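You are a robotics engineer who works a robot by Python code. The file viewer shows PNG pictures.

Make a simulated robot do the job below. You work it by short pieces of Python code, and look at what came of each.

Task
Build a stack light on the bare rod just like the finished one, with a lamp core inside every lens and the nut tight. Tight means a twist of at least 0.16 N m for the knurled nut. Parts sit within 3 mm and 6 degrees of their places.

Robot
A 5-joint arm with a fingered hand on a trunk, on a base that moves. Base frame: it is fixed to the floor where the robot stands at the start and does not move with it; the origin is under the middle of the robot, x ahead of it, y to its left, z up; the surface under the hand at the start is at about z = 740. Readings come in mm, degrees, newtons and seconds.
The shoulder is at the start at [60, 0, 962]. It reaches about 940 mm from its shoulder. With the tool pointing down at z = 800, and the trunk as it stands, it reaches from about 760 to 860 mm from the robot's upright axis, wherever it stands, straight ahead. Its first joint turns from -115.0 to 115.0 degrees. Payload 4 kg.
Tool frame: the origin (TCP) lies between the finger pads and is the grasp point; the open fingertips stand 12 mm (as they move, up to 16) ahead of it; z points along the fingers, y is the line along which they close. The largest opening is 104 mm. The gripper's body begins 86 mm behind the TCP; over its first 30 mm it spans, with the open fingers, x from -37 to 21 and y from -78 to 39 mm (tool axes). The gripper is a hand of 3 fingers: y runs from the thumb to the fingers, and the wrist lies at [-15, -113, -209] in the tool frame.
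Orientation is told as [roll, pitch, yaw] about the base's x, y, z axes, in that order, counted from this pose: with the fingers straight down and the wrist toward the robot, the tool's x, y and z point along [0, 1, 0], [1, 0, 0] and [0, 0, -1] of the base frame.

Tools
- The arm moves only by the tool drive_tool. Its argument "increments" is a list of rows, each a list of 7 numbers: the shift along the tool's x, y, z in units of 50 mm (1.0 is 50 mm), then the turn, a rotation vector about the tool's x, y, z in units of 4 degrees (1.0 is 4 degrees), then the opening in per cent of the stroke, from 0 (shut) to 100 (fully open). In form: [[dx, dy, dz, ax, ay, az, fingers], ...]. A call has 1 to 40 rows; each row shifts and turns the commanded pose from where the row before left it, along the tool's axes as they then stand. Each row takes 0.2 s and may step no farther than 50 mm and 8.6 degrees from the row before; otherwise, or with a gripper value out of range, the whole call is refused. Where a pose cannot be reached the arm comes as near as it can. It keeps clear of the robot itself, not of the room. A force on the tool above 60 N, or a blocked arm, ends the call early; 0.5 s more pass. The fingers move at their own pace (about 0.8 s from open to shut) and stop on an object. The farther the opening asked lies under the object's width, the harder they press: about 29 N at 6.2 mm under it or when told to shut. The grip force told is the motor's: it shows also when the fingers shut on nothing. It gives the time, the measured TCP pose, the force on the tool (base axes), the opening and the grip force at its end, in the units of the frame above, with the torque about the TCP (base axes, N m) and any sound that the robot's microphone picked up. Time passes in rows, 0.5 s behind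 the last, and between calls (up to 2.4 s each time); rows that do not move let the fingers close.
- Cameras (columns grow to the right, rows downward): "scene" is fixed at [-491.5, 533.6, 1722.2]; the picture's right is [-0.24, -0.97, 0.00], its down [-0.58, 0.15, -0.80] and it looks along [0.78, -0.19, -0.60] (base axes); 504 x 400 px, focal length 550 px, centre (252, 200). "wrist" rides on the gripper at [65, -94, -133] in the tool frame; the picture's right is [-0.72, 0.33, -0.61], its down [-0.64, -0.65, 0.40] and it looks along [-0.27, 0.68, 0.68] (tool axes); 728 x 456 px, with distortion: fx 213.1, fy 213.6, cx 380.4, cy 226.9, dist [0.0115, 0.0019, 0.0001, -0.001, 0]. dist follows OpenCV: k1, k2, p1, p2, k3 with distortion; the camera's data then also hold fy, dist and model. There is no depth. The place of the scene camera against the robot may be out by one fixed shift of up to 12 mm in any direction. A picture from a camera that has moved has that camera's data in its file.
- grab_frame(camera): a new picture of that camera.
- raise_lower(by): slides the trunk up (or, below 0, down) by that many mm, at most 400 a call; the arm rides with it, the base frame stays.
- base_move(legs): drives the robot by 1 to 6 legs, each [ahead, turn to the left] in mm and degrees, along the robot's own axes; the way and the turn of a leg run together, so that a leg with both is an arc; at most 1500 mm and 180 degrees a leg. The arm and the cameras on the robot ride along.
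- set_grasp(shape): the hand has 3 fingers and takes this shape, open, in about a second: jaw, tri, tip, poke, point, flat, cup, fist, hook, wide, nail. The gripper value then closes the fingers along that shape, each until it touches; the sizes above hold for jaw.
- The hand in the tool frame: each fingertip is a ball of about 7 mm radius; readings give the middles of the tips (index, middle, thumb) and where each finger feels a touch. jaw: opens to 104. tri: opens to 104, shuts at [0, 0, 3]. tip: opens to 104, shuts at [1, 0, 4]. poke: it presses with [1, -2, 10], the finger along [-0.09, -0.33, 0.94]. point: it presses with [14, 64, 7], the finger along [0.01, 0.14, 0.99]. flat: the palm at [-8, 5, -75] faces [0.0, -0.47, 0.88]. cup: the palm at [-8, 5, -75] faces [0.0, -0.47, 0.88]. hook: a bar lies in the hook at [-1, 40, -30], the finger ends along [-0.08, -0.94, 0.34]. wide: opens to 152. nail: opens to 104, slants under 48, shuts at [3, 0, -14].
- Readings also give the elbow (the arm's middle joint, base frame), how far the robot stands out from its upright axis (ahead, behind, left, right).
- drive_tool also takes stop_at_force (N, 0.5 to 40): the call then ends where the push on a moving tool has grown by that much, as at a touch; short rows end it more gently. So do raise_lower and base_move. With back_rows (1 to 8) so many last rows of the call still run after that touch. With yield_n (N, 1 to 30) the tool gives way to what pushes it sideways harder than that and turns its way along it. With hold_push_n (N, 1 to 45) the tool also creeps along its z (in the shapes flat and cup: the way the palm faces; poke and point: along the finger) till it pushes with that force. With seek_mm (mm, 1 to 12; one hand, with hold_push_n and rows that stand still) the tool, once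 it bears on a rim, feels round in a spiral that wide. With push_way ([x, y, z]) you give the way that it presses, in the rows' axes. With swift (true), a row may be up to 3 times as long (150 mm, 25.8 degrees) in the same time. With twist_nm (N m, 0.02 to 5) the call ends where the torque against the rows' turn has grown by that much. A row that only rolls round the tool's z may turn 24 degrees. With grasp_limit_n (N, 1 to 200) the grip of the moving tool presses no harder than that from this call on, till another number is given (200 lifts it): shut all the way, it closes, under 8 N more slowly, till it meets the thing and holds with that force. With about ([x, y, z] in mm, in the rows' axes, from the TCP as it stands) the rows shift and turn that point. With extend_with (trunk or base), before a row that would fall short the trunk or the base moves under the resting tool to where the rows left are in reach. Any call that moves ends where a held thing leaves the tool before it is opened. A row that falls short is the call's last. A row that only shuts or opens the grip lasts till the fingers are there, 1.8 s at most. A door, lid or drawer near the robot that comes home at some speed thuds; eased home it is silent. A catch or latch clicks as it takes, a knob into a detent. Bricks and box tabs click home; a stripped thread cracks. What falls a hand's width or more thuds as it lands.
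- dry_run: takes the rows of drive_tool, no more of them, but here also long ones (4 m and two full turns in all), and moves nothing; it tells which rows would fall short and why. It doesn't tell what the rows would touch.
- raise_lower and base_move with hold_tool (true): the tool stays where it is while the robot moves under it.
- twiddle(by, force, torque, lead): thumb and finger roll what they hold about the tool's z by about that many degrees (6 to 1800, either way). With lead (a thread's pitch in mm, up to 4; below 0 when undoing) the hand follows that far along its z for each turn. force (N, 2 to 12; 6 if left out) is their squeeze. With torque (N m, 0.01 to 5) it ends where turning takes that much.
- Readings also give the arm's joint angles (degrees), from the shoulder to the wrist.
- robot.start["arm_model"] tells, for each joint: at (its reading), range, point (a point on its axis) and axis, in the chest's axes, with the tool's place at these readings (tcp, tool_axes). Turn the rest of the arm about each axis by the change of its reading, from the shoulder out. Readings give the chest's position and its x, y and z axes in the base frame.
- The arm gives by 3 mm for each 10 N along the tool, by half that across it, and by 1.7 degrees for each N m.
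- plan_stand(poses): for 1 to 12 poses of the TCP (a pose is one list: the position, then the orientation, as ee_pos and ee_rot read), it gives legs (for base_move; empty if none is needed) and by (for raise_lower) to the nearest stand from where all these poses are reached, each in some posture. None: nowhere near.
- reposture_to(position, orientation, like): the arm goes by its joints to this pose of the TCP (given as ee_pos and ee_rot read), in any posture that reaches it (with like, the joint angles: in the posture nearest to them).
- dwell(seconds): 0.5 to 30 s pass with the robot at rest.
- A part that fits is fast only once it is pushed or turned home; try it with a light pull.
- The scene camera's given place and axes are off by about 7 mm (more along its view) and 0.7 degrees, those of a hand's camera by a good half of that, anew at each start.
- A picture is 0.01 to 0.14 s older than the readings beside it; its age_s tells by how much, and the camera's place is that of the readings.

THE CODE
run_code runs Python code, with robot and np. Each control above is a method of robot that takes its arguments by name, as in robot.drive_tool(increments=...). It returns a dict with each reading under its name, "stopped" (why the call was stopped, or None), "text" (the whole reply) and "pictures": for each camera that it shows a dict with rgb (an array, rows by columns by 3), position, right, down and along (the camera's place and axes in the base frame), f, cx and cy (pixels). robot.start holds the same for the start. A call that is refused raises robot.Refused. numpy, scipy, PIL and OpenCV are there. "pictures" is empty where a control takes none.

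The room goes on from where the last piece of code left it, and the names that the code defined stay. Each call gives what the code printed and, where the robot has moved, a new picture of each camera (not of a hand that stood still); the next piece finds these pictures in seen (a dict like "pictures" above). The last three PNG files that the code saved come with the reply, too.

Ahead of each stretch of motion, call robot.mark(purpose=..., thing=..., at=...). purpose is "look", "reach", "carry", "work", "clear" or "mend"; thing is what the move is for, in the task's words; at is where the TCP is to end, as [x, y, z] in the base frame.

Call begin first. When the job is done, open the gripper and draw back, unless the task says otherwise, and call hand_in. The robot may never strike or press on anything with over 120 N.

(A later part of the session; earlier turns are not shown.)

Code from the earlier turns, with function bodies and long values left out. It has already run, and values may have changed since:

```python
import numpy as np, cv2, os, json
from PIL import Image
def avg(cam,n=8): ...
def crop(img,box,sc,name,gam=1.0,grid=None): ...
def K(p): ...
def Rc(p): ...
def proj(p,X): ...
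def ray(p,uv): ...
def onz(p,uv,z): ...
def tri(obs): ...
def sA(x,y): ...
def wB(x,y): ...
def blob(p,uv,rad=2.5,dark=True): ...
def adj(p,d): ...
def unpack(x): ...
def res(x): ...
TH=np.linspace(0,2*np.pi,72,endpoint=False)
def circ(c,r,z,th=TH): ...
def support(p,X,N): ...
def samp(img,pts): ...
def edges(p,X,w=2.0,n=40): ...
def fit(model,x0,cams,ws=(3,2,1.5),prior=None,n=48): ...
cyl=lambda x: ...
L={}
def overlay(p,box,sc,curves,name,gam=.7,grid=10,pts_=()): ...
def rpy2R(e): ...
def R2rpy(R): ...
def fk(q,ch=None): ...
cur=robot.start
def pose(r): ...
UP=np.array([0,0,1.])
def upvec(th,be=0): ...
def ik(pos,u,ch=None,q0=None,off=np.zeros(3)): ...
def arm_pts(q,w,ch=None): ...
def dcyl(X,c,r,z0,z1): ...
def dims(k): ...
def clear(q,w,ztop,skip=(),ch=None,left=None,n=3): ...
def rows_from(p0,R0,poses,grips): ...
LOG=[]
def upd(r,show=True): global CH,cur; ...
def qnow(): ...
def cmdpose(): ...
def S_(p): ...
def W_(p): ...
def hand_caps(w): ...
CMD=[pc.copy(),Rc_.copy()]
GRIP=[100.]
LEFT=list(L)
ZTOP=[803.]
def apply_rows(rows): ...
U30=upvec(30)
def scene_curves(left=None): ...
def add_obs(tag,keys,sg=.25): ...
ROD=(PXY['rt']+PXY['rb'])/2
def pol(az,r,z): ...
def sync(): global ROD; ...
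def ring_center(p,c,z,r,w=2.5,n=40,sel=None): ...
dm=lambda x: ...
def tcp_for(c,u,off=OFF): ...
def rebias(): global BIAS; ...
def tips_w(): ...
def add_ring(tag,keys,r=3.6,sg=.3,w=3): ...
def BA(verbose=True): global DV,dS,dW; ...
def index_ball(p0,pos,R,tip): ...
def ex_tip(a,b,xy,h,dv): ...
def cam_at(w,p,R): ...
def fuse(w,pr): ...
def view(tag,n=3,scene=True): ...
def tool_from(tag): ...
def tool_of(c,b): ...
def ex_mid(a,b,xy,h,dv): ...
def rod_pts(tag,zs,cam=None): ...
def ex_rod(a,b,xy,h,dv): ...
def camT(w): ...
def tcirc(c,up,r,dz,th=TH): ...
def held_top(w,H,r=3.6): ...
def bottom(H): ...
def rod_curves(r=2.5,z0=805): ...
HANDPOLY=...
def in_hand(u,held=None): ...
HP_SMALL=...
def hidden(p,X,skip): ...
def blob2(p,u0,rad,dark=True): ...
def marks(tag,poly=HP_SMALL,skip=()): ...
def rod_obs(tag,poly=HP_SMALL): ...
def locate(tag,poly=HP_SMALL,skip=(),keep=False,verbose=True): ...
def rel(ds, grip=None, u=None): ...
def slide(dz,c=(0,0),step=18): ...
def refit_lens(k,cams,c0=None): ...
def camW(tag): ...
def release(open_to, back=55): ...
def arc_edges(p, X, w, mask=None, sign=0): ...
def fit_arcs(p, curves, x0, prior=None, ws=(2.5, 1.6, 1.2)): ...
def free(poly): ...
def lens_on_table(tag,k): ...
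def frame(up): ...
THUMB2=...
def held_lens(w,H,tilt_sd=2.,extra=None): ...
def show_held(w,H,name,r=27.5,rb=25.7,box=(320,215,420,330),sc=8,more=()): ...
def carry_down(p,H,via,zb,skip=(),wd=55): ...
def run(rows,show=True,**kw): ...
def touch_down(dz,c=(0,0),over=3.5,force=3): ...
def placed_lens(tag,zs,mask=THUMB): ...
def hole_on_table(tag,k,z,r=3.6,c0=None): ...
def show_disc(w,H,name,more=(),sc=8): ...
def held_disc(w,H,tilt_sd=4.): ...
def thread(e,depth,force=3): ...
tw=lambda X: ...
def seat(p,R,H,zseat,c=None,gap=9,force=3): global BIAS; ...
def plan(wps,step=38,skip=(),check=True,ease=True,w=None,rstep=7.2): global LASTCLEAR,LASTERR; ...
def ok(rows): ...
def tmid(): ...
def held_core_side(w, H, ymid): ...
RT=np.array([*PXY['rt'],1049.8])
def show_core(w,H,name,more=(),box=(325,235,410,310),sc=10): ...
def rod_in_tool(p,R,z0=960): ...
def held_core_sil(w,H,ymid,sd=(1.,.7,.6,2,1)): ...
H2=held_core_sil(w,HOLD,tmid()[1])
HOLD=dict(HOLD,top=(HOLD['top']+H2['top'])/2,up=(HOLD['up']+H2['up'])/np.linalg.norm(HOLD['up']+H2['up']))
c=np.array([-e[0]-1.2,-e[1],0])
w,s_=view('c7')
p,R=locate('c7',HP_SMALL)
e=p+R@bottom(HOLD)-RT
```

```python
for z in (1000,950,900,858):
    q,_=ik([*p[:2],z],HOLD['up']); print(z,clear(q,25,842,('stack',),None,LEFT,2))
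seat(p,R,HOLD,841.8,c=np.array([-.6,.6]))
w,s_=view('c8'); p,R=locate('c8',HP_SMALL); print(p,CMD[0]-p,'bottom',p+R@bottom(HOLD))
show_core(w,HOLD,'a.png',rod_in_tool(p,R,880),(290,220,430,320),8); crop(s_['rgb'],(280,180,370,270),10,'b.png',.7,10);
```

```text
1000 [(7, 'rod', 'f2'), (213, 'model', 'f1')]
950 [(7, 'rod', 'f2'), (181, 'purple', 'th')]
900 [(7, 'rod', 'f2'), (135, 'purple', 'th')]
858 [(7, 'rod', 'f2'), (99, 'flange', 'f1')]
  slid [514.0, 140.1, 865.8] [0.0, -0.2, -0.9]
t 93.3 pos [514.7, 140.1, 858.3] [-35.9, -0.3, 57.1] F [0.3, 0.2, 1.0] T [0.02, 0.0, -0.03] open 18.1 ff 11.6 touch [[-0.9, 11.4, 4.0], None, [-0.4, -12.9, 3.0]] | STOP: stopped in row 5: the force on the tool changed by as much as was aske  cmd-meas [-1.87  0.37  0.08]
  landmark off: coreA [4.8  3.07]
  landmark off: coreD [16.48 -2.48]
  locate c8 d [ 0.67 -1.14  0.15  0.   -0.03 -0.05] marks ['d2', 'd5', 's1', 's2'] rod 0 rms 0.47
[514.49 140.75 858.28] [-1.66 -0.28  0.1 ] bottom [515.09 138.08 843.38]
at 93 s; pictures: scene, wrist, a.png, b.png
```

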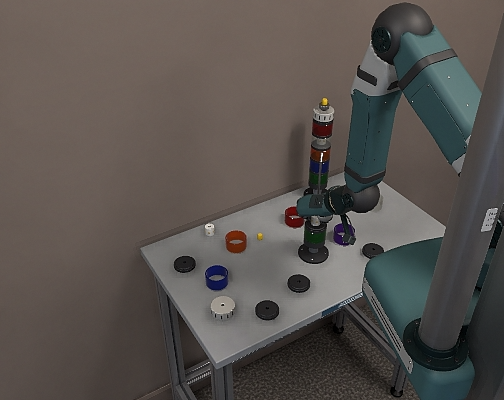

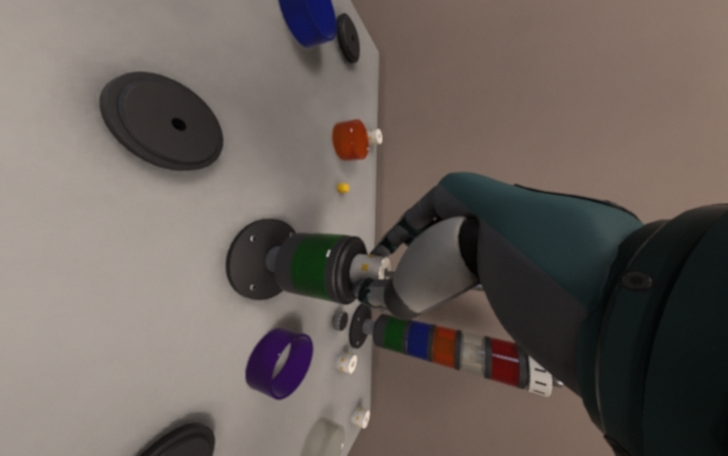

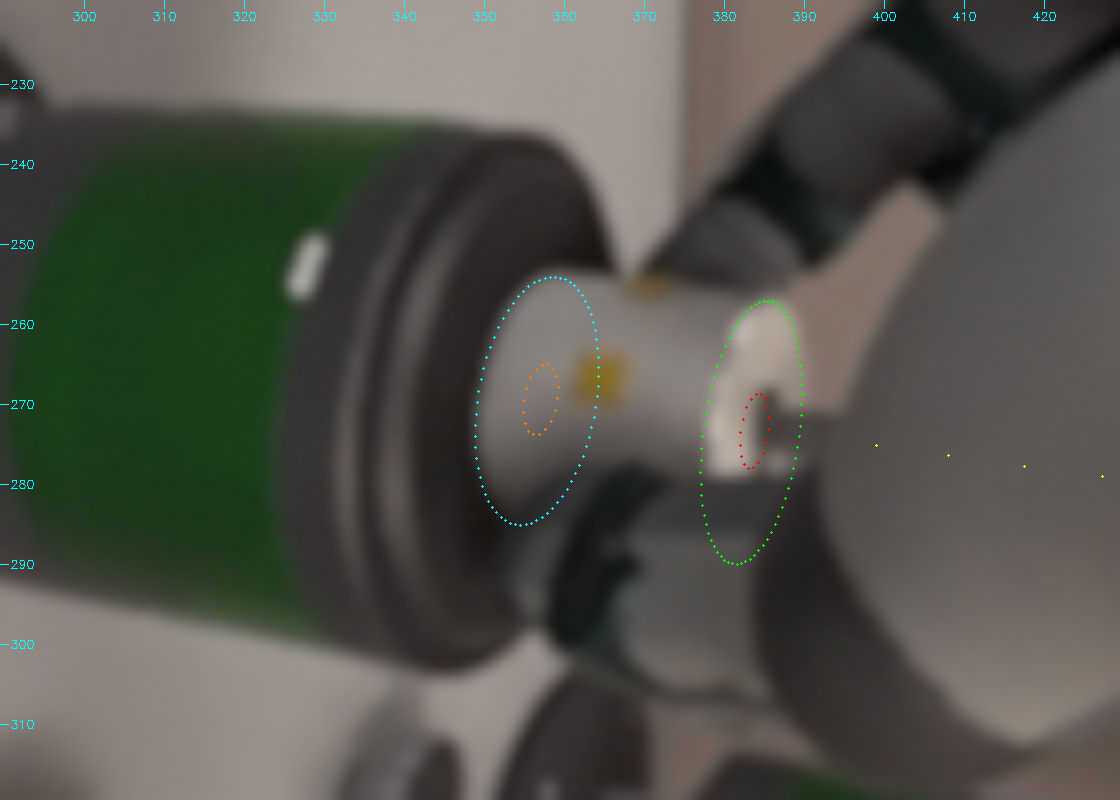

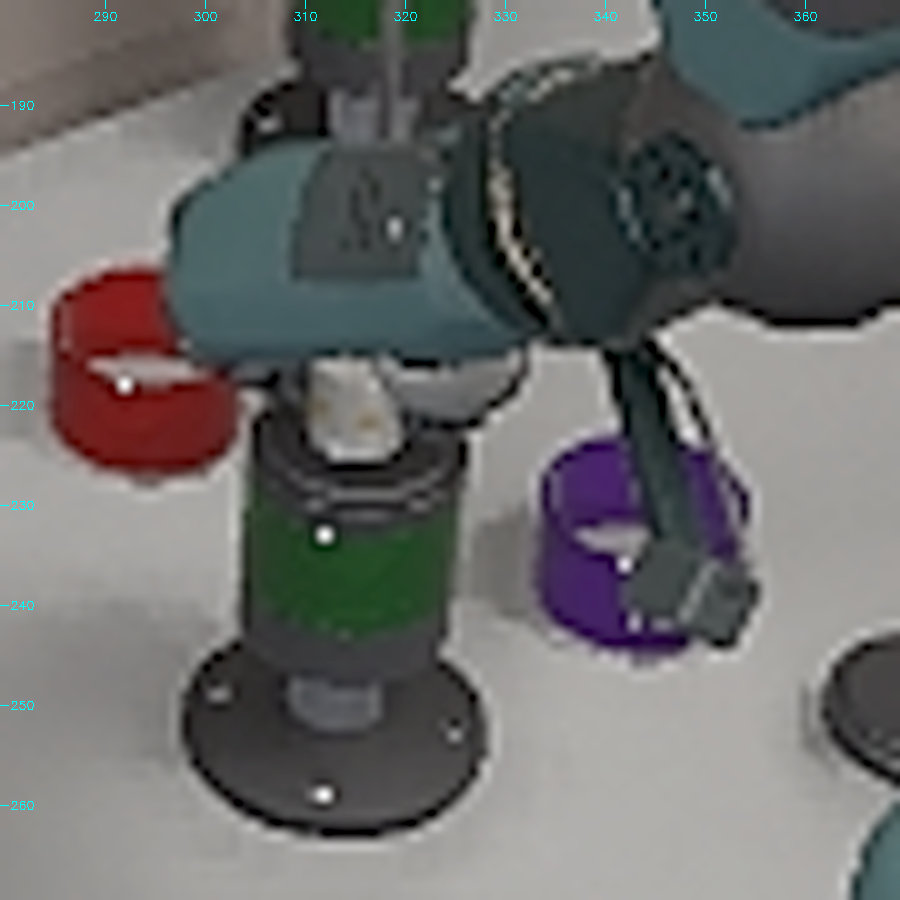

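```python
robot.mark(purpose='clear',thing='lamp core',at=[*map(float,p-R[:,2]*40)])
run(release(40),show=False); print(cur['opening'],cur['force'])
OFFL=np.array([.4,-2.,3.5])
BIAS=np.array([-.6,-.4,.5])
g=tcp_for([*L['blue'],790],U30,OFFL)
robot.mark(purpose='reach',thing='blue lens',at=[*map(float,tcp_for([*L['blue'],759],U30,OFFL))])
rows=plan([(p-R[:,2]*38,None,40),(p-R[:,2]*50+[-14,50,-10],upvec(-25),50),(g+[-4,-25,35],upvec(22),70),(g,U30,70)])
if ok(rows) and LASTCLEAR[0][0]>3:
    run(rows); w,s_=view('p5'); p,R=locate('p5',HANDPOLY); print(p,CMD[0]-p)
    x,e,n=lens_on_table('p5','blue'); print(x,e,n,x[:2]-L['blue'])
    overlay(camW('p5'),np.array((290,200,450,350)),6,scene_curves(),'a.png',.7,10)
```

```text
t 94.5 pos [514.7, 140.0, 858.0] [-35.9, -0.3, 57.1] F [-1.0, 0.2, 0.0] T [-0.02, 0.04, 0.0] open 41.7 ff 0.1 touch None   ['mean force: [-0.09, -0.26, 0.66]'] cmd-meas [-1.87  0.47  0.38]
41.7 [-1.0, 0.2, 0.0]
rows 16 ikerr 0.00 clear [(6, 'stack', 'f1', 0.0), (8, 'rod', 'f2', 0.0), (16, 'blue', 'th', 1.0), (29, 'buz', 'th', 1.0)]
t 98.1 pos [472.9, 397.7, 793.1] [30.0, 0.1, 6.8] F [1.0, 0.3, 0.5] T [0.01, 0.0, -0.02] open 72.2 ff 0.1 touch None    cmd-meas [0.16 1.8  0.23]
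  locate p5 d [ 0.36  0.    0.48 -0.01 -0.01  0.02] marks ['d5', 'buz'] rod 0 rms 0.44
[472.68 397.61 792.78] [0.37 1.89 0.55]
[471.82 401.79  27.41  25.7  771.76] 0.07561483886211542 [34, 22] [0.4  0.04]
at 98 s; pictures: scene, wrist, a.png
```

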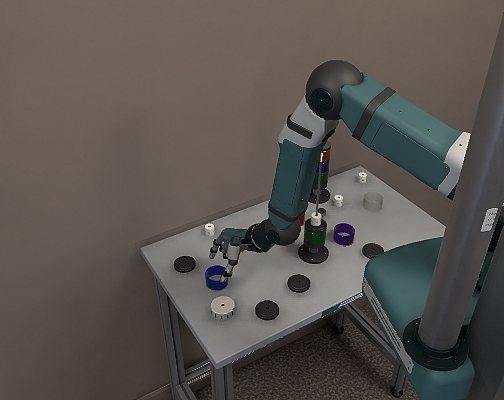

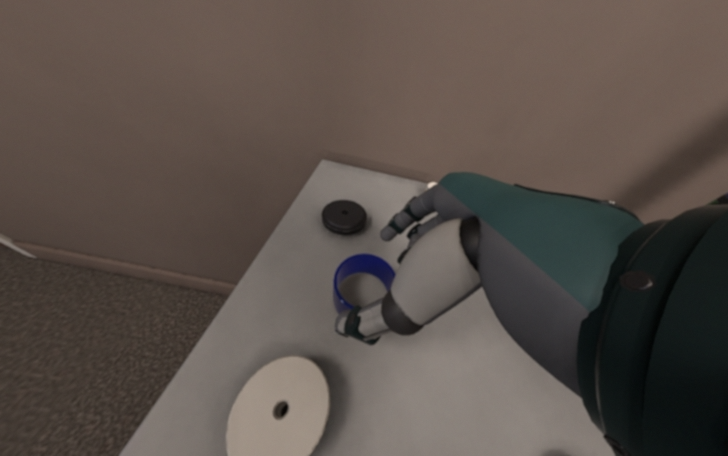

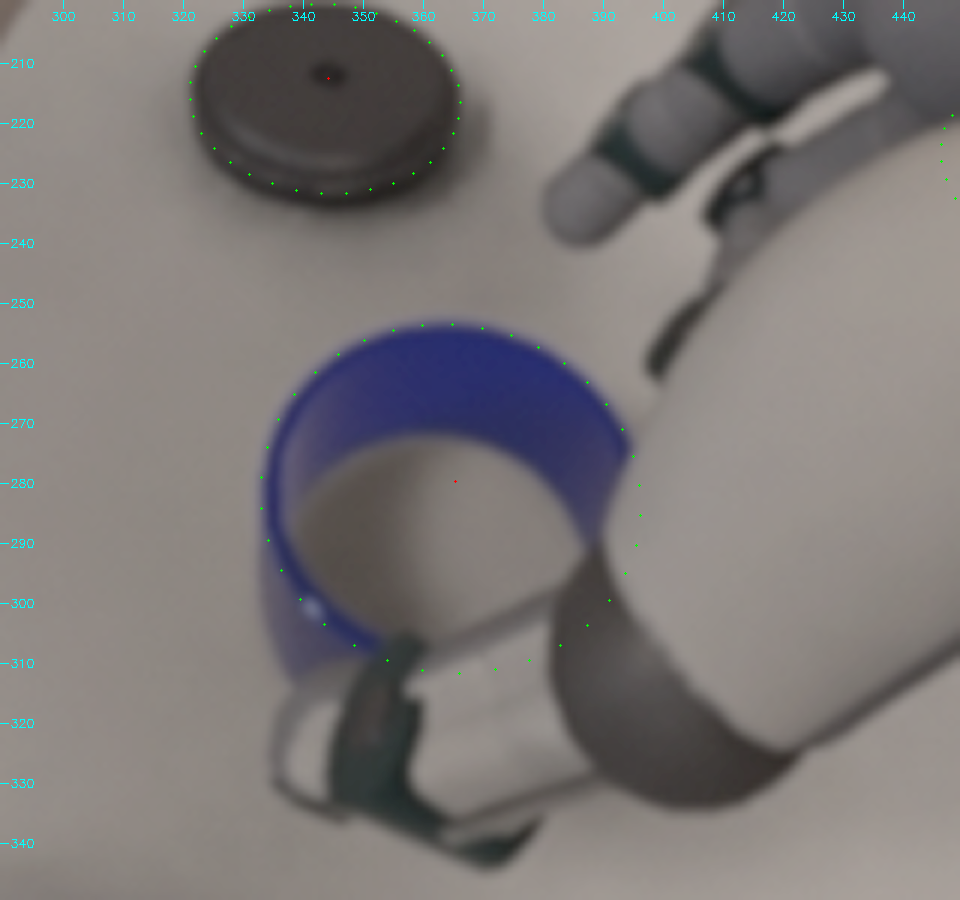

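```python
B0=np.array([-.4,-.3,0.2])
def pick_lens(k,xy_,p,u=None,zg=759.):
    global BIAS
    u=U30 if u is None else u
    BIAS=.5*(CMD[0]-p)+.5*B0
    g=tcp_for([*xy_,zg],u,OFFL)
    rows=plan([(g,u,None)],step=12,skip=(k,))+[[0,0,0,0,0,0,0]]
    run(rows,grasp_limit_n=12)
    tag='g_'+k; w,s_=view(tag,scene=False); p,R=locate(tag,HANDPOLY)
    top=R.T@(np.array([*xy_,771.7])-p); up=R.T@UP; e1,e2=frame(up)
    top=top+e2*((tmid()-top)@e2)
    H=held_lens(w,dict(top=top,up=up,h=31.4),.3); H['up']=up
    print('  in hand',H['top'],'touch mid',tmid()); LEFT.remove(k)
    return w,p,R,H
def lens_over(H,via,zseat):
    global BIAS
    BIAS=np.array([-1.1,-.3,-.7])
    top=tcp_for([*ROD,RT[2]+14],H['up'],bottom(H)); lo=tcp_for([*ROD,zseat+12],H['up'],bottom(H))
    rows=plan(via(top)+[(top,H['up'],None)],w=55)
    sv=[CMD[0].copy(),CMD[1].copy()]; apply_rows(rows); rows2=slide(lo[2]-top[2],step=24); CMD[0],CMD[1]=sv
    return rows+rows2
def lens_check(tag,H,zseat):
    w,s_=view(tag); p,R=locate(tag,HANDPOLY); H2=held_lens(w,H); b=p+R@bottom(H2)
    print('  bottom-seat',b-[*ROD,zseat],'axis',R@H2['up'],'cmd-true',CMD[0]-p)
    tw=lambda X:(X-p)@R
    show_held(w,H2,'a.png',more=[(tw(circ(ROD,23.3,zseat+4)),(255,0,0)),(tw(circ(ROD,27.5,zseat)),(255,255,0))])
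    u=proj(S_(s_),[*ROD,zseat])[0].astype(int); crop(s_['rgb'],(u[0]-40,u[1]-40,u[0]+40,u[1]+35),10,'b.png',.7,10)
    return p,R,H2
w,p,R,HOLD=pick_lens('blue',x[:2],p)
SEAT=838.
robot.mark(purpose='carry',thing='blue lens',at=[*map(float,tcp_for([*ROD,SEAT],HOLD['up'],bottom(HOLD)))])
rows=lens_over(HOLD,lambda top:[(p+[0,-2,45],HOLD['up'],None),(pol(36,520,990),None,None),(top+[-6,55,9],None,None)],SEAT)
if cur['finger_force']>8 and cur['opening']>40 and ok(rows) and LASTCLEAR[0][0]>5:
    run(rows); p,R,H2=lens_check('l4',HOLD,SEAT)
```

```text
rows 5 ikerr 0.00 clear [(21, 'buz', 'th', 0.6), (36, 'd5', 'f1', 1.0), (58, 'orange', 'f1', 1.0)]
t 100.8 pos [473.6, 401.1, 761.7] [30.1, 0.3, 6.9] F [-0.6, 0.8, -0.1] T [-0.05, 0.01, 0.0] open 48.5 ff 12.3 touch [[0.8, 26.0, 4.4], None, [0.8, -28.1, 2.7]]    cmd-meas [ 0.44 -0.36  0.5 ]
  landmark off: buz [-3.16  2.19]
  locate g_blue d [ 0.88  0.2   0.12  0.01 -0.04 -0.  ] marks ['d5'] rod 0 rms 0.58
  held lens [ 0.14 -0.91 -0.05  0.07 -0.07] e 0.07 [21, 21]
  in hand [ 6.55 -2.02 -7.78] touch mid [ 0.8  -1.05  3.55]
rows 15 ikerr 0.00 clear [(30, 'buz', 'th', 0.0), (36, 'rod', 'th', 1.0), (39, 'd5', 'f1', 0.0), (64, 'orange', 'f1', 0.0)]
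t 106.4 pos [515.0, 135.8, 872.1] [30.1, 0.4, -21.6] F [-0.1, -0.5, -1.2] T [0.04, 0.01, -0.01] open 45.8 ff 12.2 touch [[-1.0, 26.4, 4.2], None, [-0.5, -28.2, 3.0]]    cmd-meas [-0.74 -0.49 -1.42]
  locate l4 d [-0.37 -0.5   0.79 -0.04  0.   -0.05] marks ['coreA', 'd3', 'd5'] rod 2 rms 0.51
  held lens [ 0.6   0.47 -0.04 -0.52 -0.8 ] e 0.09 [20, 19]
  bottom-seat [ 1.05  0.05 12.05] axis [-0.01  0.01  1.  ] cmd-true [-1.79 -1.24 -0.78]
at 106 s; pictures: scene, wrist, a.png, b.png
```

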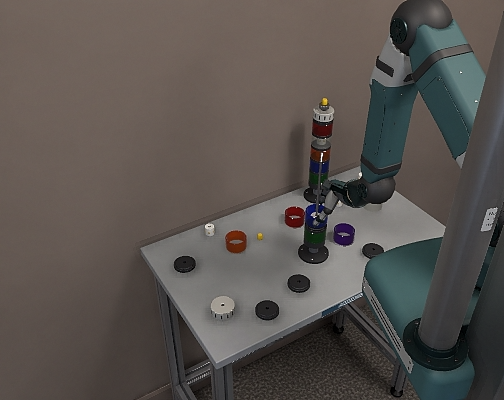

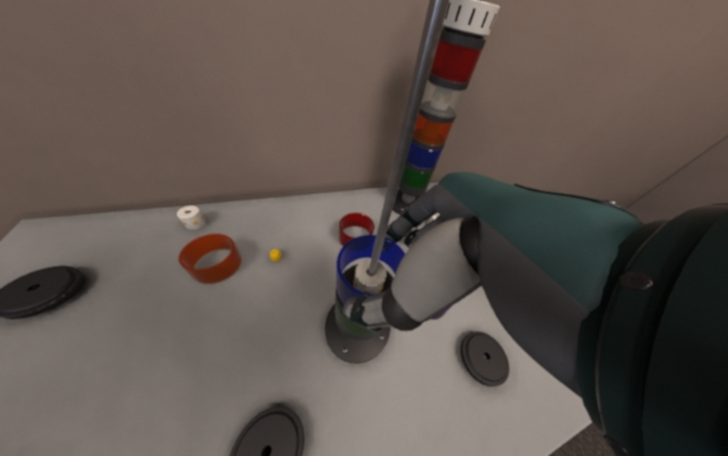

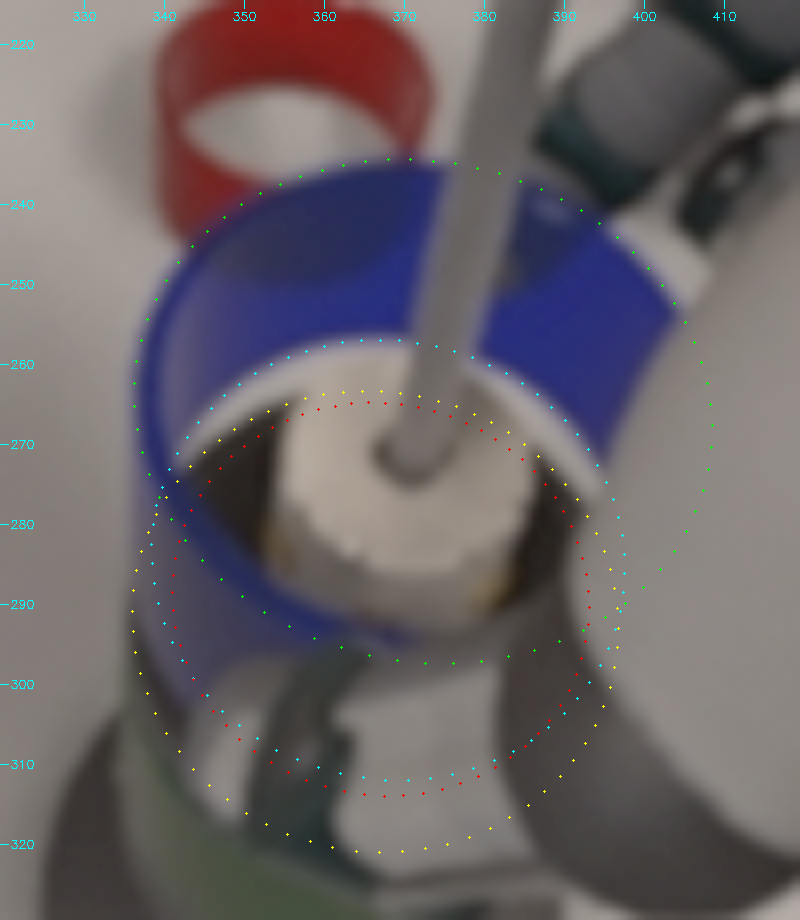

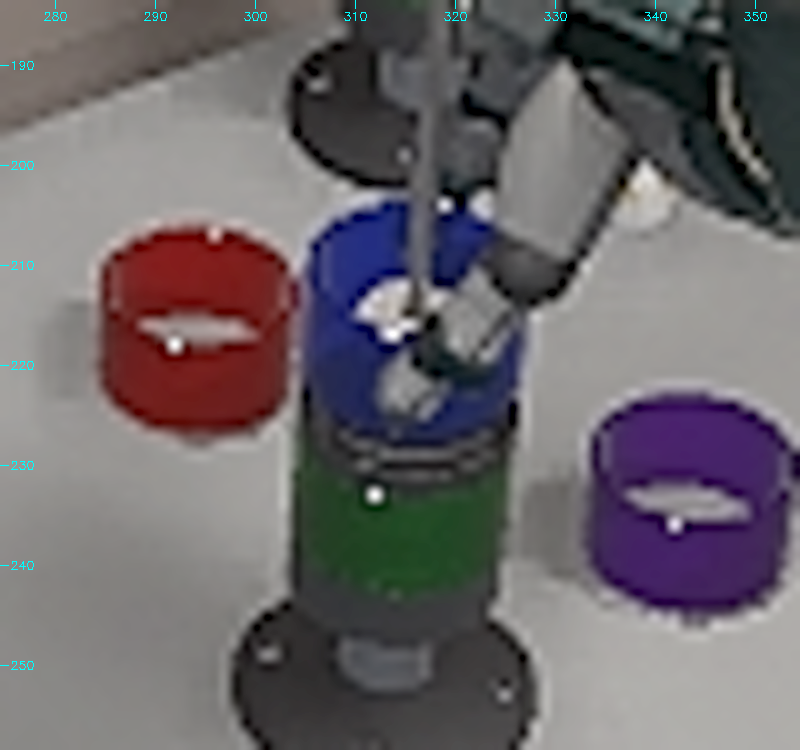

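```python
def lens_seat(tag,p,R,H,zseat):
    global BIAS
    BIAS=CMD[0]-p; b=p+R@bottom(H)
    r=touch_down(b[2]-zseat,(ROD-b[:2])+.5*(np.array([-.8,0])-BIAS[:2]),over=4.5)
    w,s_=view(tag,scene=False); p,R=locate(tag,HANDPOLY); b=p+R@bottom(H); print('  seated at',b-[*ROD,zseat])
    return p,R,b[2]-zseat,r
HOLD=H2
p,R,dz,r=lens_seat('l5',p,R,HOLD,SEAT)
if r['stopped'] and abs(dz)<1.8:
    ZTOP[0]=870
    robot.mark(purpose='clear',thing='blue lens',at=[*map(float,p-R[:,2]*36)])
    run(release(66),show=False)
    w,s_=view('l6',scene=False); locate('l6',HANDPOLY); placed_lens('l6',SEAT+31.4)
    BIAS=B0.copy(); g=tcp_for([*L['d2'],772],U30,OFFL)
    robot.mark(purpose='reach',thing='black disc',at=[*map(float,tcp_for([*L['d2'],749.5],U30,OFFL))])
    rows=plan([(p-R[:,2]*36,U30,66),(pol(13,418,895),U30,56),(pol(21,398,880),U30,56),(g+[-4,-4,36],U30,66),(g,U30,66)])
    if ok(rows) and LASTCLEAR[0][0]>1:
        run(rows); w,s_=view('p6'); p,R=locate('p6',HANDPOLY,skip=('d2',)); print(p,CMD[0]-p)
        c=hole_on_table('p6','d2',754.5)
        overlay(camW('p6'),np.array((290,150,480,350)),5,scene_curves(),'a.png',.6,10)
```

```text
t 107.9 pos [515.3, 137.1, 860.8] [30.1, 0.4, -21.6] F [-0.6, -0.5, 0.2] T [-0.02, -0.04, -0.01] open 45.9 ff 12.4 touch [[-1.0, 26.0, 4.0], None, [0.0, -27.8, 2.6]] | STOP: stopped in row 5: the force on the tool changed by as much as was aske  cmd-meas [-0.66 -0.64  0.5 ]
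  locate l5 d [ 0.51  0.13 -0.46  0.03 -0.02  0.01] marks ['coreA', 'd3', 'd5'] rod 0 rms 0.43
  seated at [-0.44 -0.06  2.22]
at 108 s; pictures: scene, wrist
```

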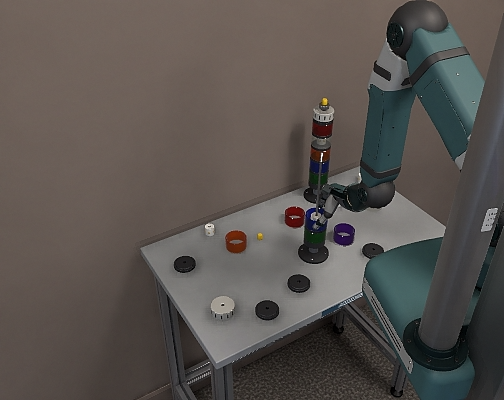

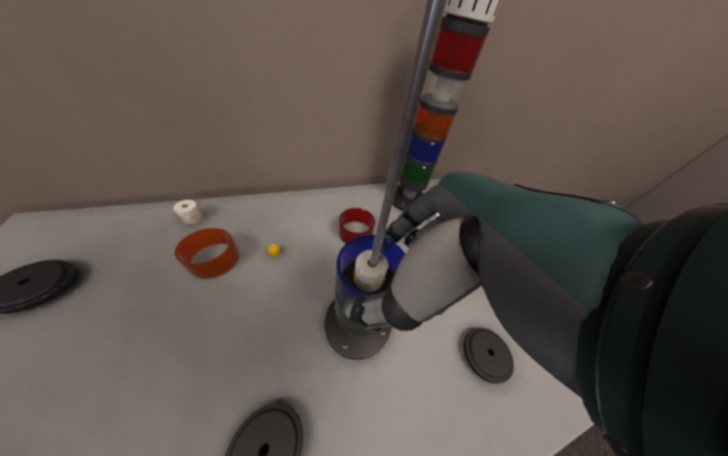

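```python
M=PXY['mcap'].copy()
import matplotlib; matplotlib.use('Agg')
import matplotlib.pyplot as plt
def strip(cam,c,z0,z1,r=27.5,half=50):
    d=cam['position'][:2]-c; a0=np.arctan2(d[1],d[0]); a=a0+np.radians(np.linspace(-half,half,60)); z=np.arange(z1,z0,-.25)
    A,Z=np.meshgrid(a,z); X=np.c_[c[0]+r*np.cos(A.ravel()),c[1]+r*np.sin(A.ravel()),Z.ravel()]
    return samp(cam['f32'].astype(np.float32),proj(cam,X)).reshape(len(z),len(a),3)
def strips(items,z0,z1,name,gam=.6):
    fig,ax=plt.subplots(1,len(items),figsize=(1.7*len(items),13),dpi=90,sharey=True)
    for a,(t,cam,c) in zip(np.atleast_1d(ax),items):
        a.imshow((np.clip(strip(cam,c,z0,z1),0,255)/255)**gam,extent=(0,1,z0,z1),aspect='auto'); a.set_title(t); a.set_xticks([]); a.set_yticks(np.arange(z0,z1+1,10)); a.set_yticks(np.arange(z0,z1+1,2),minor=True); a.tick_params(which='both',right=True)
    fig.tight_layout(); fig.savefig(name); plt.close(fig)
strips([(t,camW(t),M) for t in ('c8','p3','t3','l5','l2','in2','c7')]+[('ours c8',camW('c8'),ROD),('ours c7',camW('c7'),ROD)],770,1070,'a.png')
placed_lens('l5',SEAT+32,THUMB2);
```

```text
Traceback (most recent call last):
  File "code54", line 2, in <module>
    import matplotlib; matplotlib.use('Agg')
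    ^^^^^^^^^^^^^^^^^
ModuleNotFoundError: No module named 'matplotlib'
at 108 s; pictures: none, as the robot has not moved
```

```python
def strip(cam,c,z0,z1,r=27.5,half=50,ppm=4):
    d=cam['position'][:2]-c; a0=np.arctan2(d[1],d[0]); a=a0+np.radians(np.linspace(-half,half,110)); z=np.arange(z1,z0,-1/ppm)
    A,Z=np.meshgrid(a,z); X=np.c_[c[0]+r*np.cos(A.ravel()),c[1]+r*np.sin(A.ravel()),Z.ravel()]
    return samp(cam['f32'].astype(np.float32),proj(cam,X)).reshape(len(z),len(a),3)
def strips(items,z0,z1,name,gam=.6,ppm=4):
    out=[]
    for t,cam,c in items:
        im=(255*(np.clip(strip(cam,c,z0,z1,ppm=ppm),0,255)/255)**gam).astype(np.uint8); im=np.ascontiguousarray(np.hstack([np.zeros((im.shape[0],42,3),np.uint8),im]))
        for z in range(z0,z1,2):
            y=int((z1-z)*ppm); cv2.line(im,(34 if z%10==0 else 39,y),(46,y),(255,255,255),1)
            if z%10==0: cv2.putText(im,str(z),(0,y+4),0,.38,(255,255,255),1)
        cv2.putText(im,t,(50,14),0,.5,(255,255,0),1); out.append(im)
    Image.fromarray(np.hstack(out)).save(name)
strips([(t,camW(t),M) for t in ('c8','p3','t3','l5','l2','in2','c7')]+[('ours c8',camW('c8'),ROD),('ours c7',camW('c7'),ROD)],770,1070,'a.png')
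placed_lens('l5',SEAT+32,THUMB2);
```

```text
placed lens top [514.08 138.38 870.51  -1.33   0.18] e 0.16 [23]
at 108 s; pictures: a.png
```

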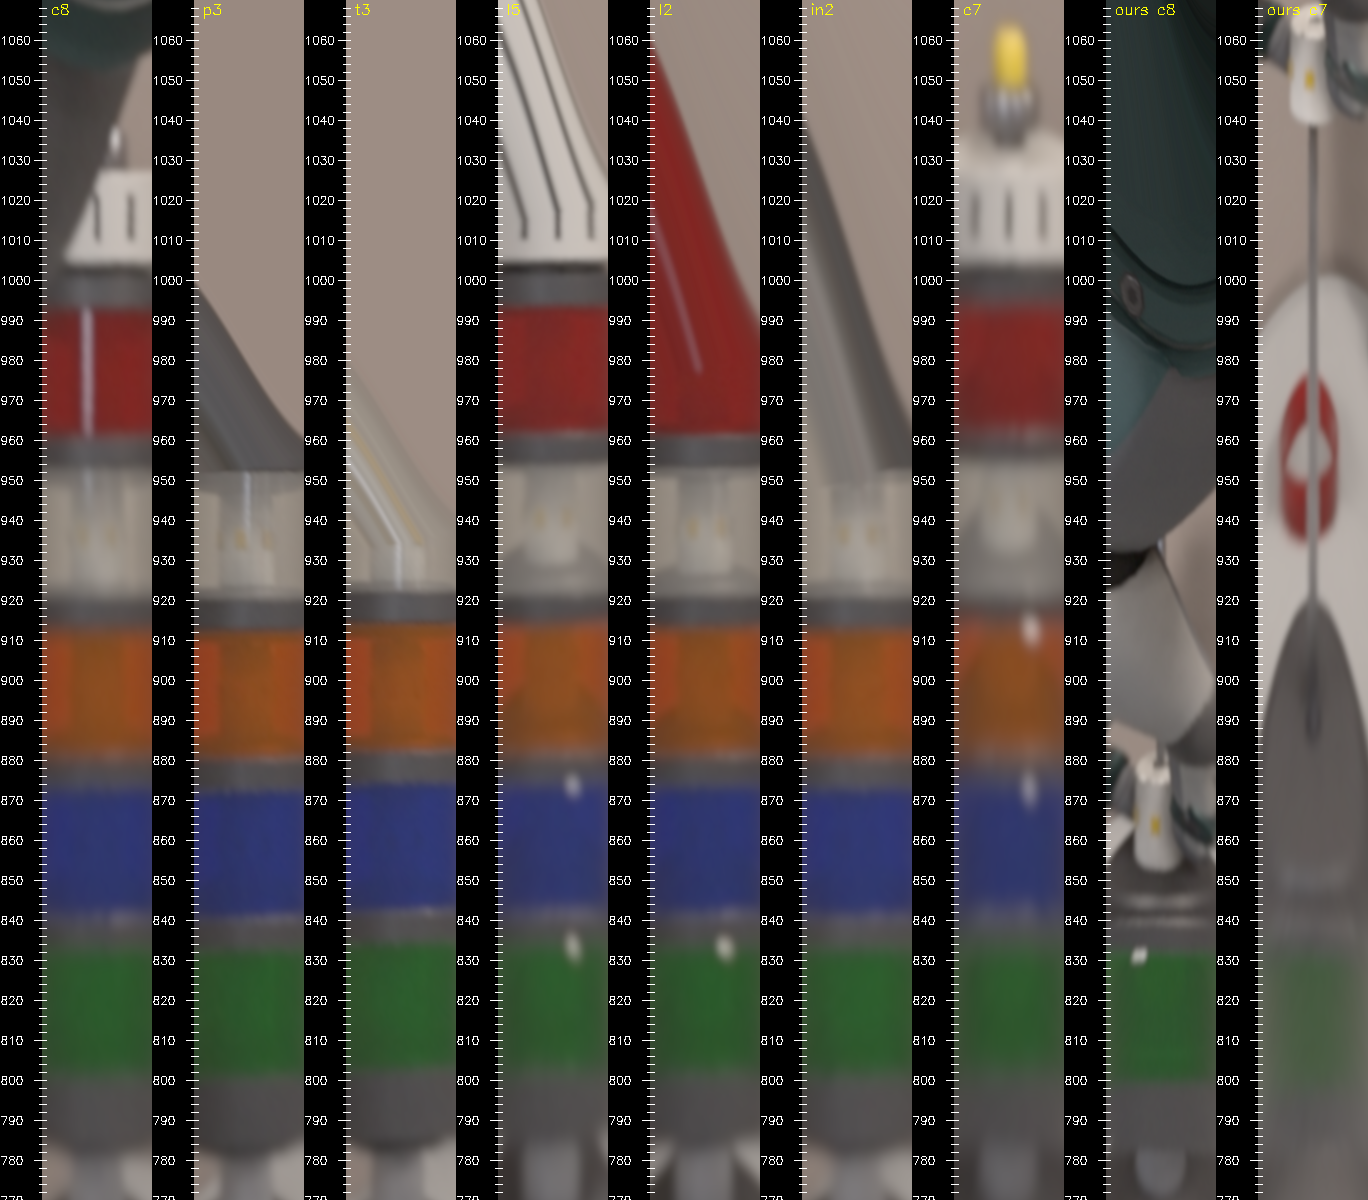

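```python
SEAT=839.8; ZTOP[0]=872
robot.mark(purpose='clear',thing='blue lens',at=[*map(float,p-R[:,2]*36)])
run(release(66),show=False)
w,s_=view('l6',scene=False); locate('l6',HANDPOLY); placed_lens('l6',SEAT+31.4)
BIAS=B0.copy(); g=tcp_for([*L['d2'],772],U30,OFFL)
robot.mark(purpose='reach',thing='black disc',at=[*map(float,tcp_for([*L['d2'],749.5],U30,OFFL))])
rows=plan([(p-R[:,2]*36,U30,66),(pol(13,418,895),U30,56),(pol(21,398,880),U30,56),(g+[-4,-4,36],U30,66),(g,U30,66)])
if ok(rows) and LASTCLEAR[0][0]>1:
    run(rows); w,s_=view('p6'); p,R=locate('p6',HANDPOLY,skip=('d2',)); print(p,CMD[0]-p)
    c=hole_on_table('p6','d2',754.5)
    overlay(camW('p6'),np.array((290,150,480,350)),5,scene_curves(),'a.png',.6,10)
```

```text
t 109.1 pos [515.4, 137.2, 860.5] [30.1, 0.4, -21.6] F [0.7, -0.1, -0.8] T [0.0, -0.02, 0.03] open 72.5 ff 0.1 touch None   ['mean force: [-0.1, -0.17, 0.22]'] cmd-meas [-0.76 -0.74  0.8 ]
  locate l6 d [ 0.36  0.2  -0.37  0.03 -0.01 -0.  ] marks ['coreA', 'd3', 'd5'] rod 0 rms 0.77
  placed lens top [514.03 138.58 870.65  -1.8    0.6 ] e 0.09 [33]
rows 10 ikerr 0.00 clear [(4, 'stack', 'th', 0.05), (14, 'd2', 'th', 1.0), (19, 'rod', 'f2', 0.0), (45, 'flange', 'f1', 1.0)]
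t 111.5 pos [413.4, 207.3, 775.3] [30.0, 0.1, -8.2] F [-0.9, 1.7, 0.2] T [0.0, -0.02, 0.01] open 72.5 ff 0.1 touch None    cmd-meas [ 0.83 -0.52 -0.27]
  landmark off: coreA [-1.77 -6.2 ]
  locate p6 d [ 0.31  0.1   0.01  0.01 -0.04 -0.02] marks ['d4', 'd5', 'buz'] rod 0 rms 0.38
[413.06 206.99 774.99] [ 1.16 -0.21  0.04]
  hole d2 [413.3  209.47   3.42] moved [0.34 0.02] e 0.11
at 112 s; pictures: scene, wrist, a.png
```

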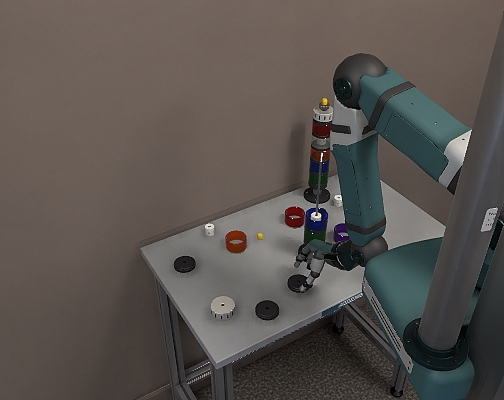

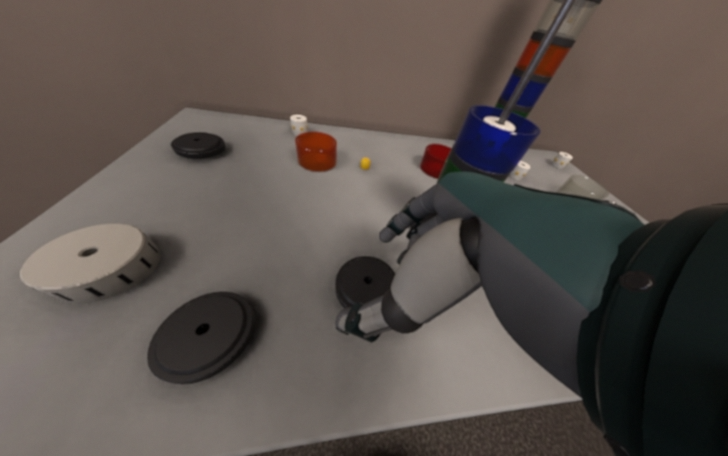

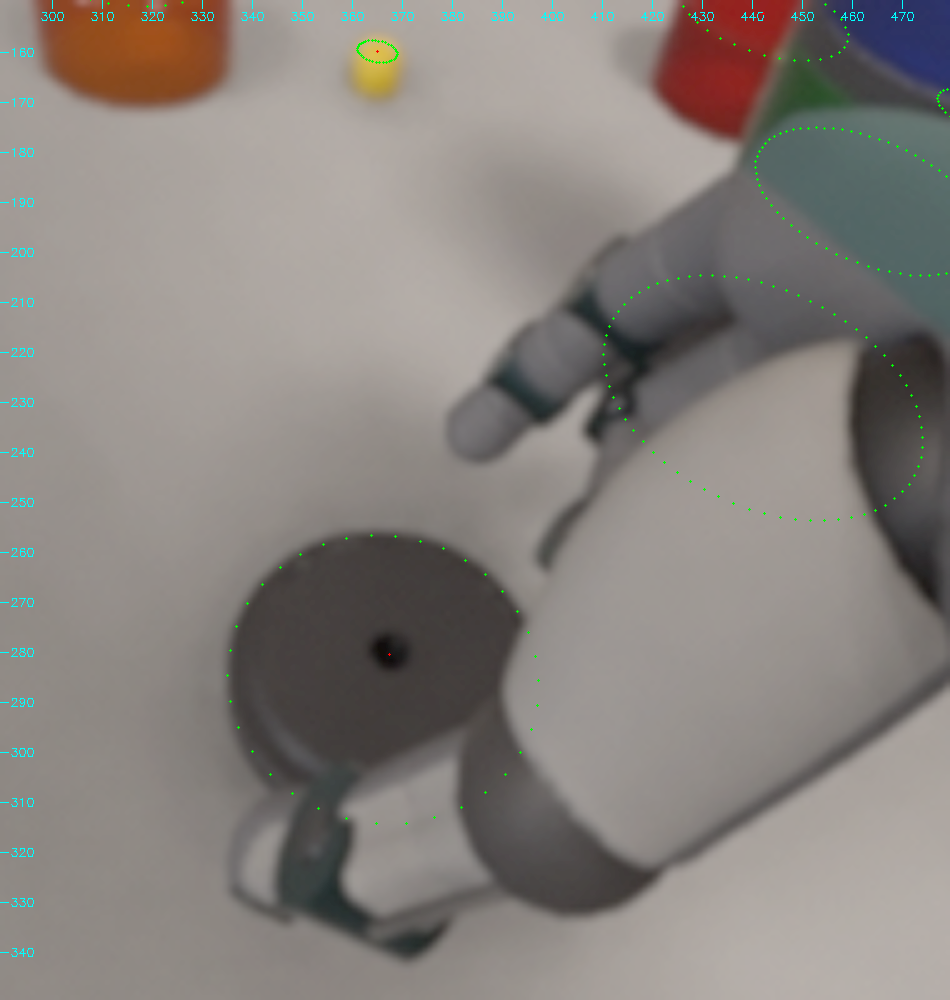

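```python
def pick_disc(k,c,p):
    global BIAS
    BIAS=CMD[0]-p
    g=tcp_for([*c,749.4],U30,OFFL); d=g-p+.5*(B0-BIAS)*[1,1,0]
    touch_down(-d[2],d[:2],over=4,force=2)
    run([[0,0,0,0,0,0,0]],grasp_limit_n=14)
    tag='g_'+k; w,s_=view(tag,scene=False); p,R=locate(tag,HANDPOLY,skip=(k,))
    c2=hole_on_table(tag,k,754.6,c0=c-R[:2,1]*1.); LEFT.remove(k)
    H=dict(top=R.T@(np.array([*c2,754.6])-p),up=R.T@UP,h=14.6); print('  in hand',H['top'],p)
    return w,p,R,H
def hover_rows(H,via,wd,gap=6):
    global BIAS
    BIAS=np.array([-.4,-.4,0.])
    g=tcp_for(RT+[0,0,gap],H['up'],bottom(H))
    rows=plan(via(g)+[(g+[0,0,9],H['up'],None)],w=wd)
    sv=[CMD[0].copy(),CMD[1].copy()]; apply_rows(rows); rows2=rel([[0,0,-4],[0,0,-7],[0,0,-9]]); CMD[0],CMD[1]=sv
    return rows+rows2
def hover_check(tag,H,kind):
    w,s_=view(tag); p,R=locate(tag,HANDPOLY if kind=='disc' else HP_SMALL)
    t_,r_,e_=held_top(w,H); print('  hole shift in hand',t_-H['top'],'r %.2f'%r_,'touch mid',tmid())
    H=dict(H,top=t_); e=p+R@bottom(H)-RT; print('  bottom-tip',e,'cmd-true',CMD[0]-p)
    (show_disc if kind=='disc' else show_core)(w,H,'a.png',rod_in_tool(p,R)); crop(s_['rgb'],(300,125,350,175),14,'b.png',.8,10)
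    return p,R,H,e
w,p,R,HOLD=pick_disc('d2',c,p)
robot.mark(purpose='carry',thing='black disc',at=[*map(float,tcp_for([*ROD,868.2],HOLD['up'],bottom(HOLD)))])
rows=hover_rows(HOLD,lambda g:[(p+[0,2,25],HOLD['up'],None),(pol(31,425,880),None,None),(pol(30,452,1000),None,None),(g+[-16,52,24],None,None),(g+[0,5,18],None,None)],55)
if cur['finger_force']>8 and cur['opening']>40 and ok(rows) and LASTCLEAR[0][0]>5:
    run(rows); p,R,HOLD,e=hover_check('d6a',HOLD,'disc')
```

```text
t 113.8 pos [415.0, 206.3, 752.9] [30.0, 0.1, -8.3] F [-0.9, 0.0, 1.3] T [-0.01, 0.07, 0.04] open 53.5 ff 11.8 touch [[-0.1, 27.5, 3.8], None, [0.2, -31.2, 6.0]] | STOP: stopped in row 9: the force on the tool changed by as much as was aske  cmd-meas [-0.05 -0.06 -0.34]
t 114.5 pos [415.2, 206.0, 753.0] [30.0, 0.0, -8.3] F [-0.2, 0.5, 1.9] T [0.01, 0.0, 0.0] open 48.2 ff 14.0 touch [[-1.3, 28.2, 4.6], None, [1.6, -27.6, 3.6]]   ['mean force: [-0.51, 0.25, 0.7]'] cmd-meas [-0.25  0.24 -0.44]
  locate g_d2 d [-0.49 -0.05 -0.22 -0.    0.02 -0.  ] marks ['d4', 'd5', 'buz'] rod 0 rms 0.36
  hole d2 [414.27 208.53   3.39] moved [ 1.32 -0.92] e 0.06
  in hand [ 2.49 -0.92 -1.21] [414.96 206.87 752.3 ]
rows 14 ikerr 0.00 clear [(31, 'rod', 'th', 1.0), (39, 'stack', 'palm', 0.0), (40, 'flange', 'f1', 0.0), (63, 'd4', 'th', 0.03)]
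t 118.2 pos [514.4, 136.9, 1067.1] [30.2, 0.3, -21.5] F [-0.6, 0.0, -0.1] T [0.02, 0.01, -0.03] open 47.8 ff 13.8 touch [[-0.8, 26.4, 3.9], None, [0.7, -27.7, 4.4]]    cmd-meas [-0.14 -1.19  1.  ]
  locate d6a d [ 0.02  0.29 -0.08  0.03  0.    0.03] marks ['coreA', 'd3', 'd5', 's1'] rod 0 rms 0.23
  hole shift in hand [-0.41  0.12 -0.24] r 3.47 touch mid [-0.05 -0.65  4.15]
  bottom-tip [-0.23  0.32  5.8 ] cmd-true [-0.28 -1.15  0.21]
at 118 s; pictures: scene, wrist, a.png, b.png
```

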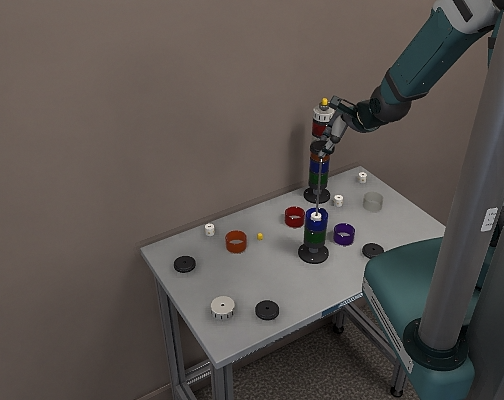

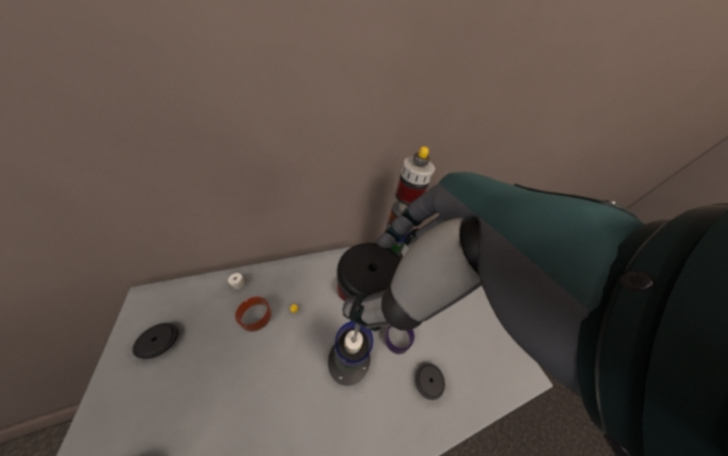

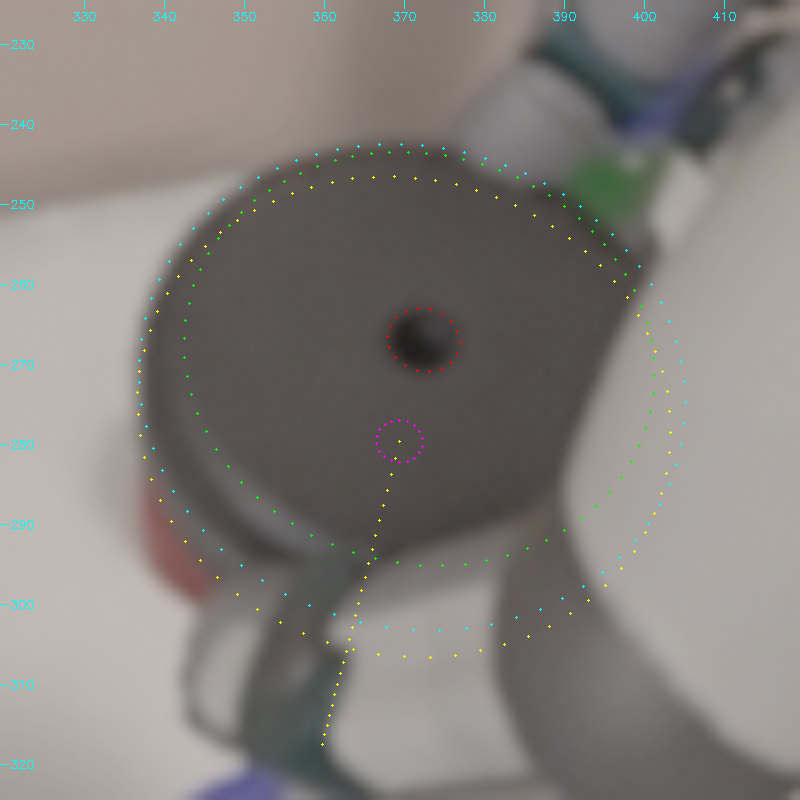

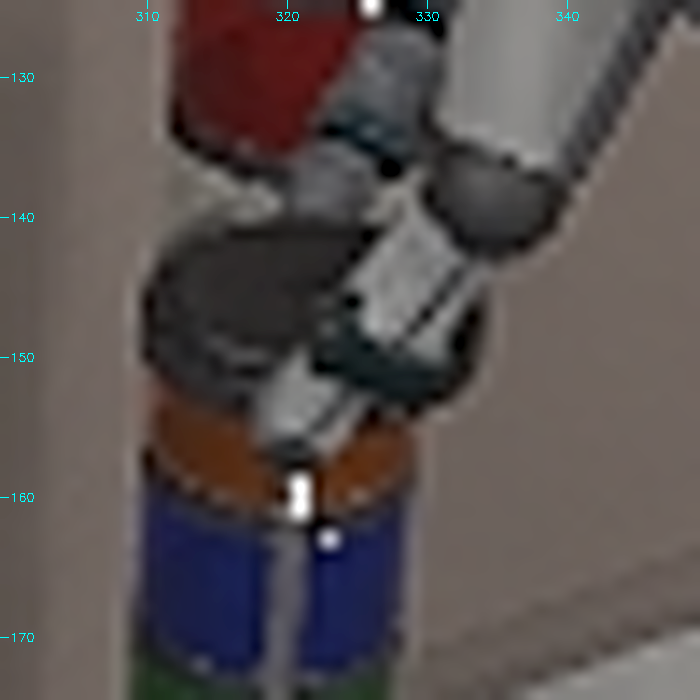

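```python
for l in LOG[-4:-2]: print(l['text']); print('--')
print(GRIP)
```

```text
t: 111.5
ee_pos: [413.4, 207.3, 775.3]
ee_rot: [30.0, 0.1, -8.2]
force: [-0.9, 1.7, 0.2]
torque: [0.0, -0.02, 0.01]
opening: 72.5
finger_force: 0.1
shape: tip
fingertips: [[0.3, 40.2, 4.7], [-9.5, -4.2, -47.2], [0.3, -42.2, 2.8]]
joint angles: [-25.4, 65.5, 0.0, 132.9, 0.0, -64.6, 43.9]
elbow: [354.7, 139.8, 1298.9]
joints allow a turn about the tool's z of: [0.0, 0.0]
trunk travel left (down, up): [-704.0, 286.0]
robot x, y, heading: [-0.7, -1.9, -0.1]
stands out: [468.0, 286.0, 326.0, 326.0]
chest position: [-0.5, 1.6, 1190.4]
chest axes: [[1.0, 0.0, 0.0], [0.0, 1.0, -0.0002], [0.0, 0.0002, 1.0]]
--
t: 113.8
ee_pos: [415.0, 206.3, 752.9]
ee_rot: [30.0, 0.1, -8.3]
force: [-0.9, 0.0, 1.3]
torque: [-0.01, 0.07, 0.04]
opening: 53.5
finger_force: 11.8
shape: tip
fingertips: [[1.2, 32.1, 3.6], [-8.0, -4.3, -50.1], [1.1, -33.7, 2.8]]
touch: [[-0.1, 27.5, 3.8], -, [0.2, -31.2, 6.0]]
joint angles: [-25.4, 69.7, 0.0, 129.6, 0.0, -65.4, 43.9]
elbow: [358.7, 140.6, 1275.6]
joints allow a turn about the tool's z of: [0.0, 0.0]
trunk travel left (down, up): [-704.0, 286.0]
robot x, y, heading: [-0.7, -1.9, -0.1]
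stands out: [466.0, 286.0, 326.0, 326.0]
chest position: [-0.5, 1.5, 1190.4]
chest axes: [[1.0, 0.0, 0.0], [0.0, 1.0, -0.0001], [0.0, 0.0001, 1.0]]
stopped in row 9: the force on the tool changed by as much as was asked; the commanded pose now lies on the row's line, as far along as the tool got
--
[0.0]
at 118 s; pictures: none, as the robot has not moved
```

```python
def thread_seat(tag,p,R,H,e,zseat,kind,depth=14):
    global BIAS
    BIAS=CMD[0]-p
    e=e.copy(); e[:2]+=.5*(BIAS[:2]-[-.5,-.5])
    r=thread(e,depth)
    w,s_=view(tag+'b',scene=False); p,R=locate(tag+'b',HANDPOLY if kind=='disc' else HP_SMALL); e=p+R@bottom(H)-RT; print('  after threading',e)
    (show_disc if kind=='disc' else show_core)(w,H,'a.png',rod_in_tool(p,R))
    if r['stopped'] or cur['finger_force']<8: print('NOT THREADED'); return p,R,None
    r=seat(p,R,H,zseat,c=-.7*e[:2]+[-.3,0])
    w,s_=view(tag+'c'); p,R=locate(tag+'c',HANDPOLY if kind=='disc' else HP_SMALL); b=p+R@bottom(H); print('  seated at',b-[*ROD,zseat])
    (show_disc if kind=='disc' else show_core)(w,H,'b.png')
    u=proj(S_(s_),[*ROD,zseat])[0].astype(int); crop(s_['rgb'],(u[0]-40,u[1]-35,u[0]+40,u[1]+40),10,'c.png',.7,10)
    return p,R,(b[2]-zseat if r['stopped'] else None)
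p,R,dz=thread_seat('d6',p,R,HOLD,e,868.0,'disc')
```

```text
t 120.0 pos [516.4, 136.7, 1043.6] [30.2, 0.2, -21.5] F [-0.9, -0.1, 0.1] T [-0.02, 0.03, 0.02] open 47.9 ff 14.0 touch [[0.4, 27.7, 4.3], None, [0.6, -27.5, 4.3]]    cmd-meas [-2.03 -0.98  0.5 ]
  locate d6b d [ 0.21  0.71  0.08  0.05 -0.04  0.06] marks ['coreA', 'd3', 'd5', 's1'] rod 0 rms 0.42
  after threading [  0.44   0.28 -18.87]
  slid [514.7, 135.0, 892.5] [-0.1, 0.4, -0.7]
t 124.4 pos [513.6, 134.2, 880.8] [30.0, 0.2, -21.6] F [0.9, -0.7, 1.2] T [-0.01, -0.01, -0.01] open 48.0 ff 13.9 touch [[0.6, 26.6, 4.6], None, [1.9, -28.1, 4.1]] | STOP: stopped in row 7: the force on the tool changed by as much as was aske  cmd-meas [-0.03  1.37 -0.98]
  locate d6c d [ 0.06  0.02  0.2  -0.02  0.07  0.  ] marks ['coreA', 'd3', 'd5'] rod 1 rms 0.33
  seated at [-0.75 -1.98  0.15]
at 124 s; pictures: scene, wrist, a.png, b.png, c.png
```

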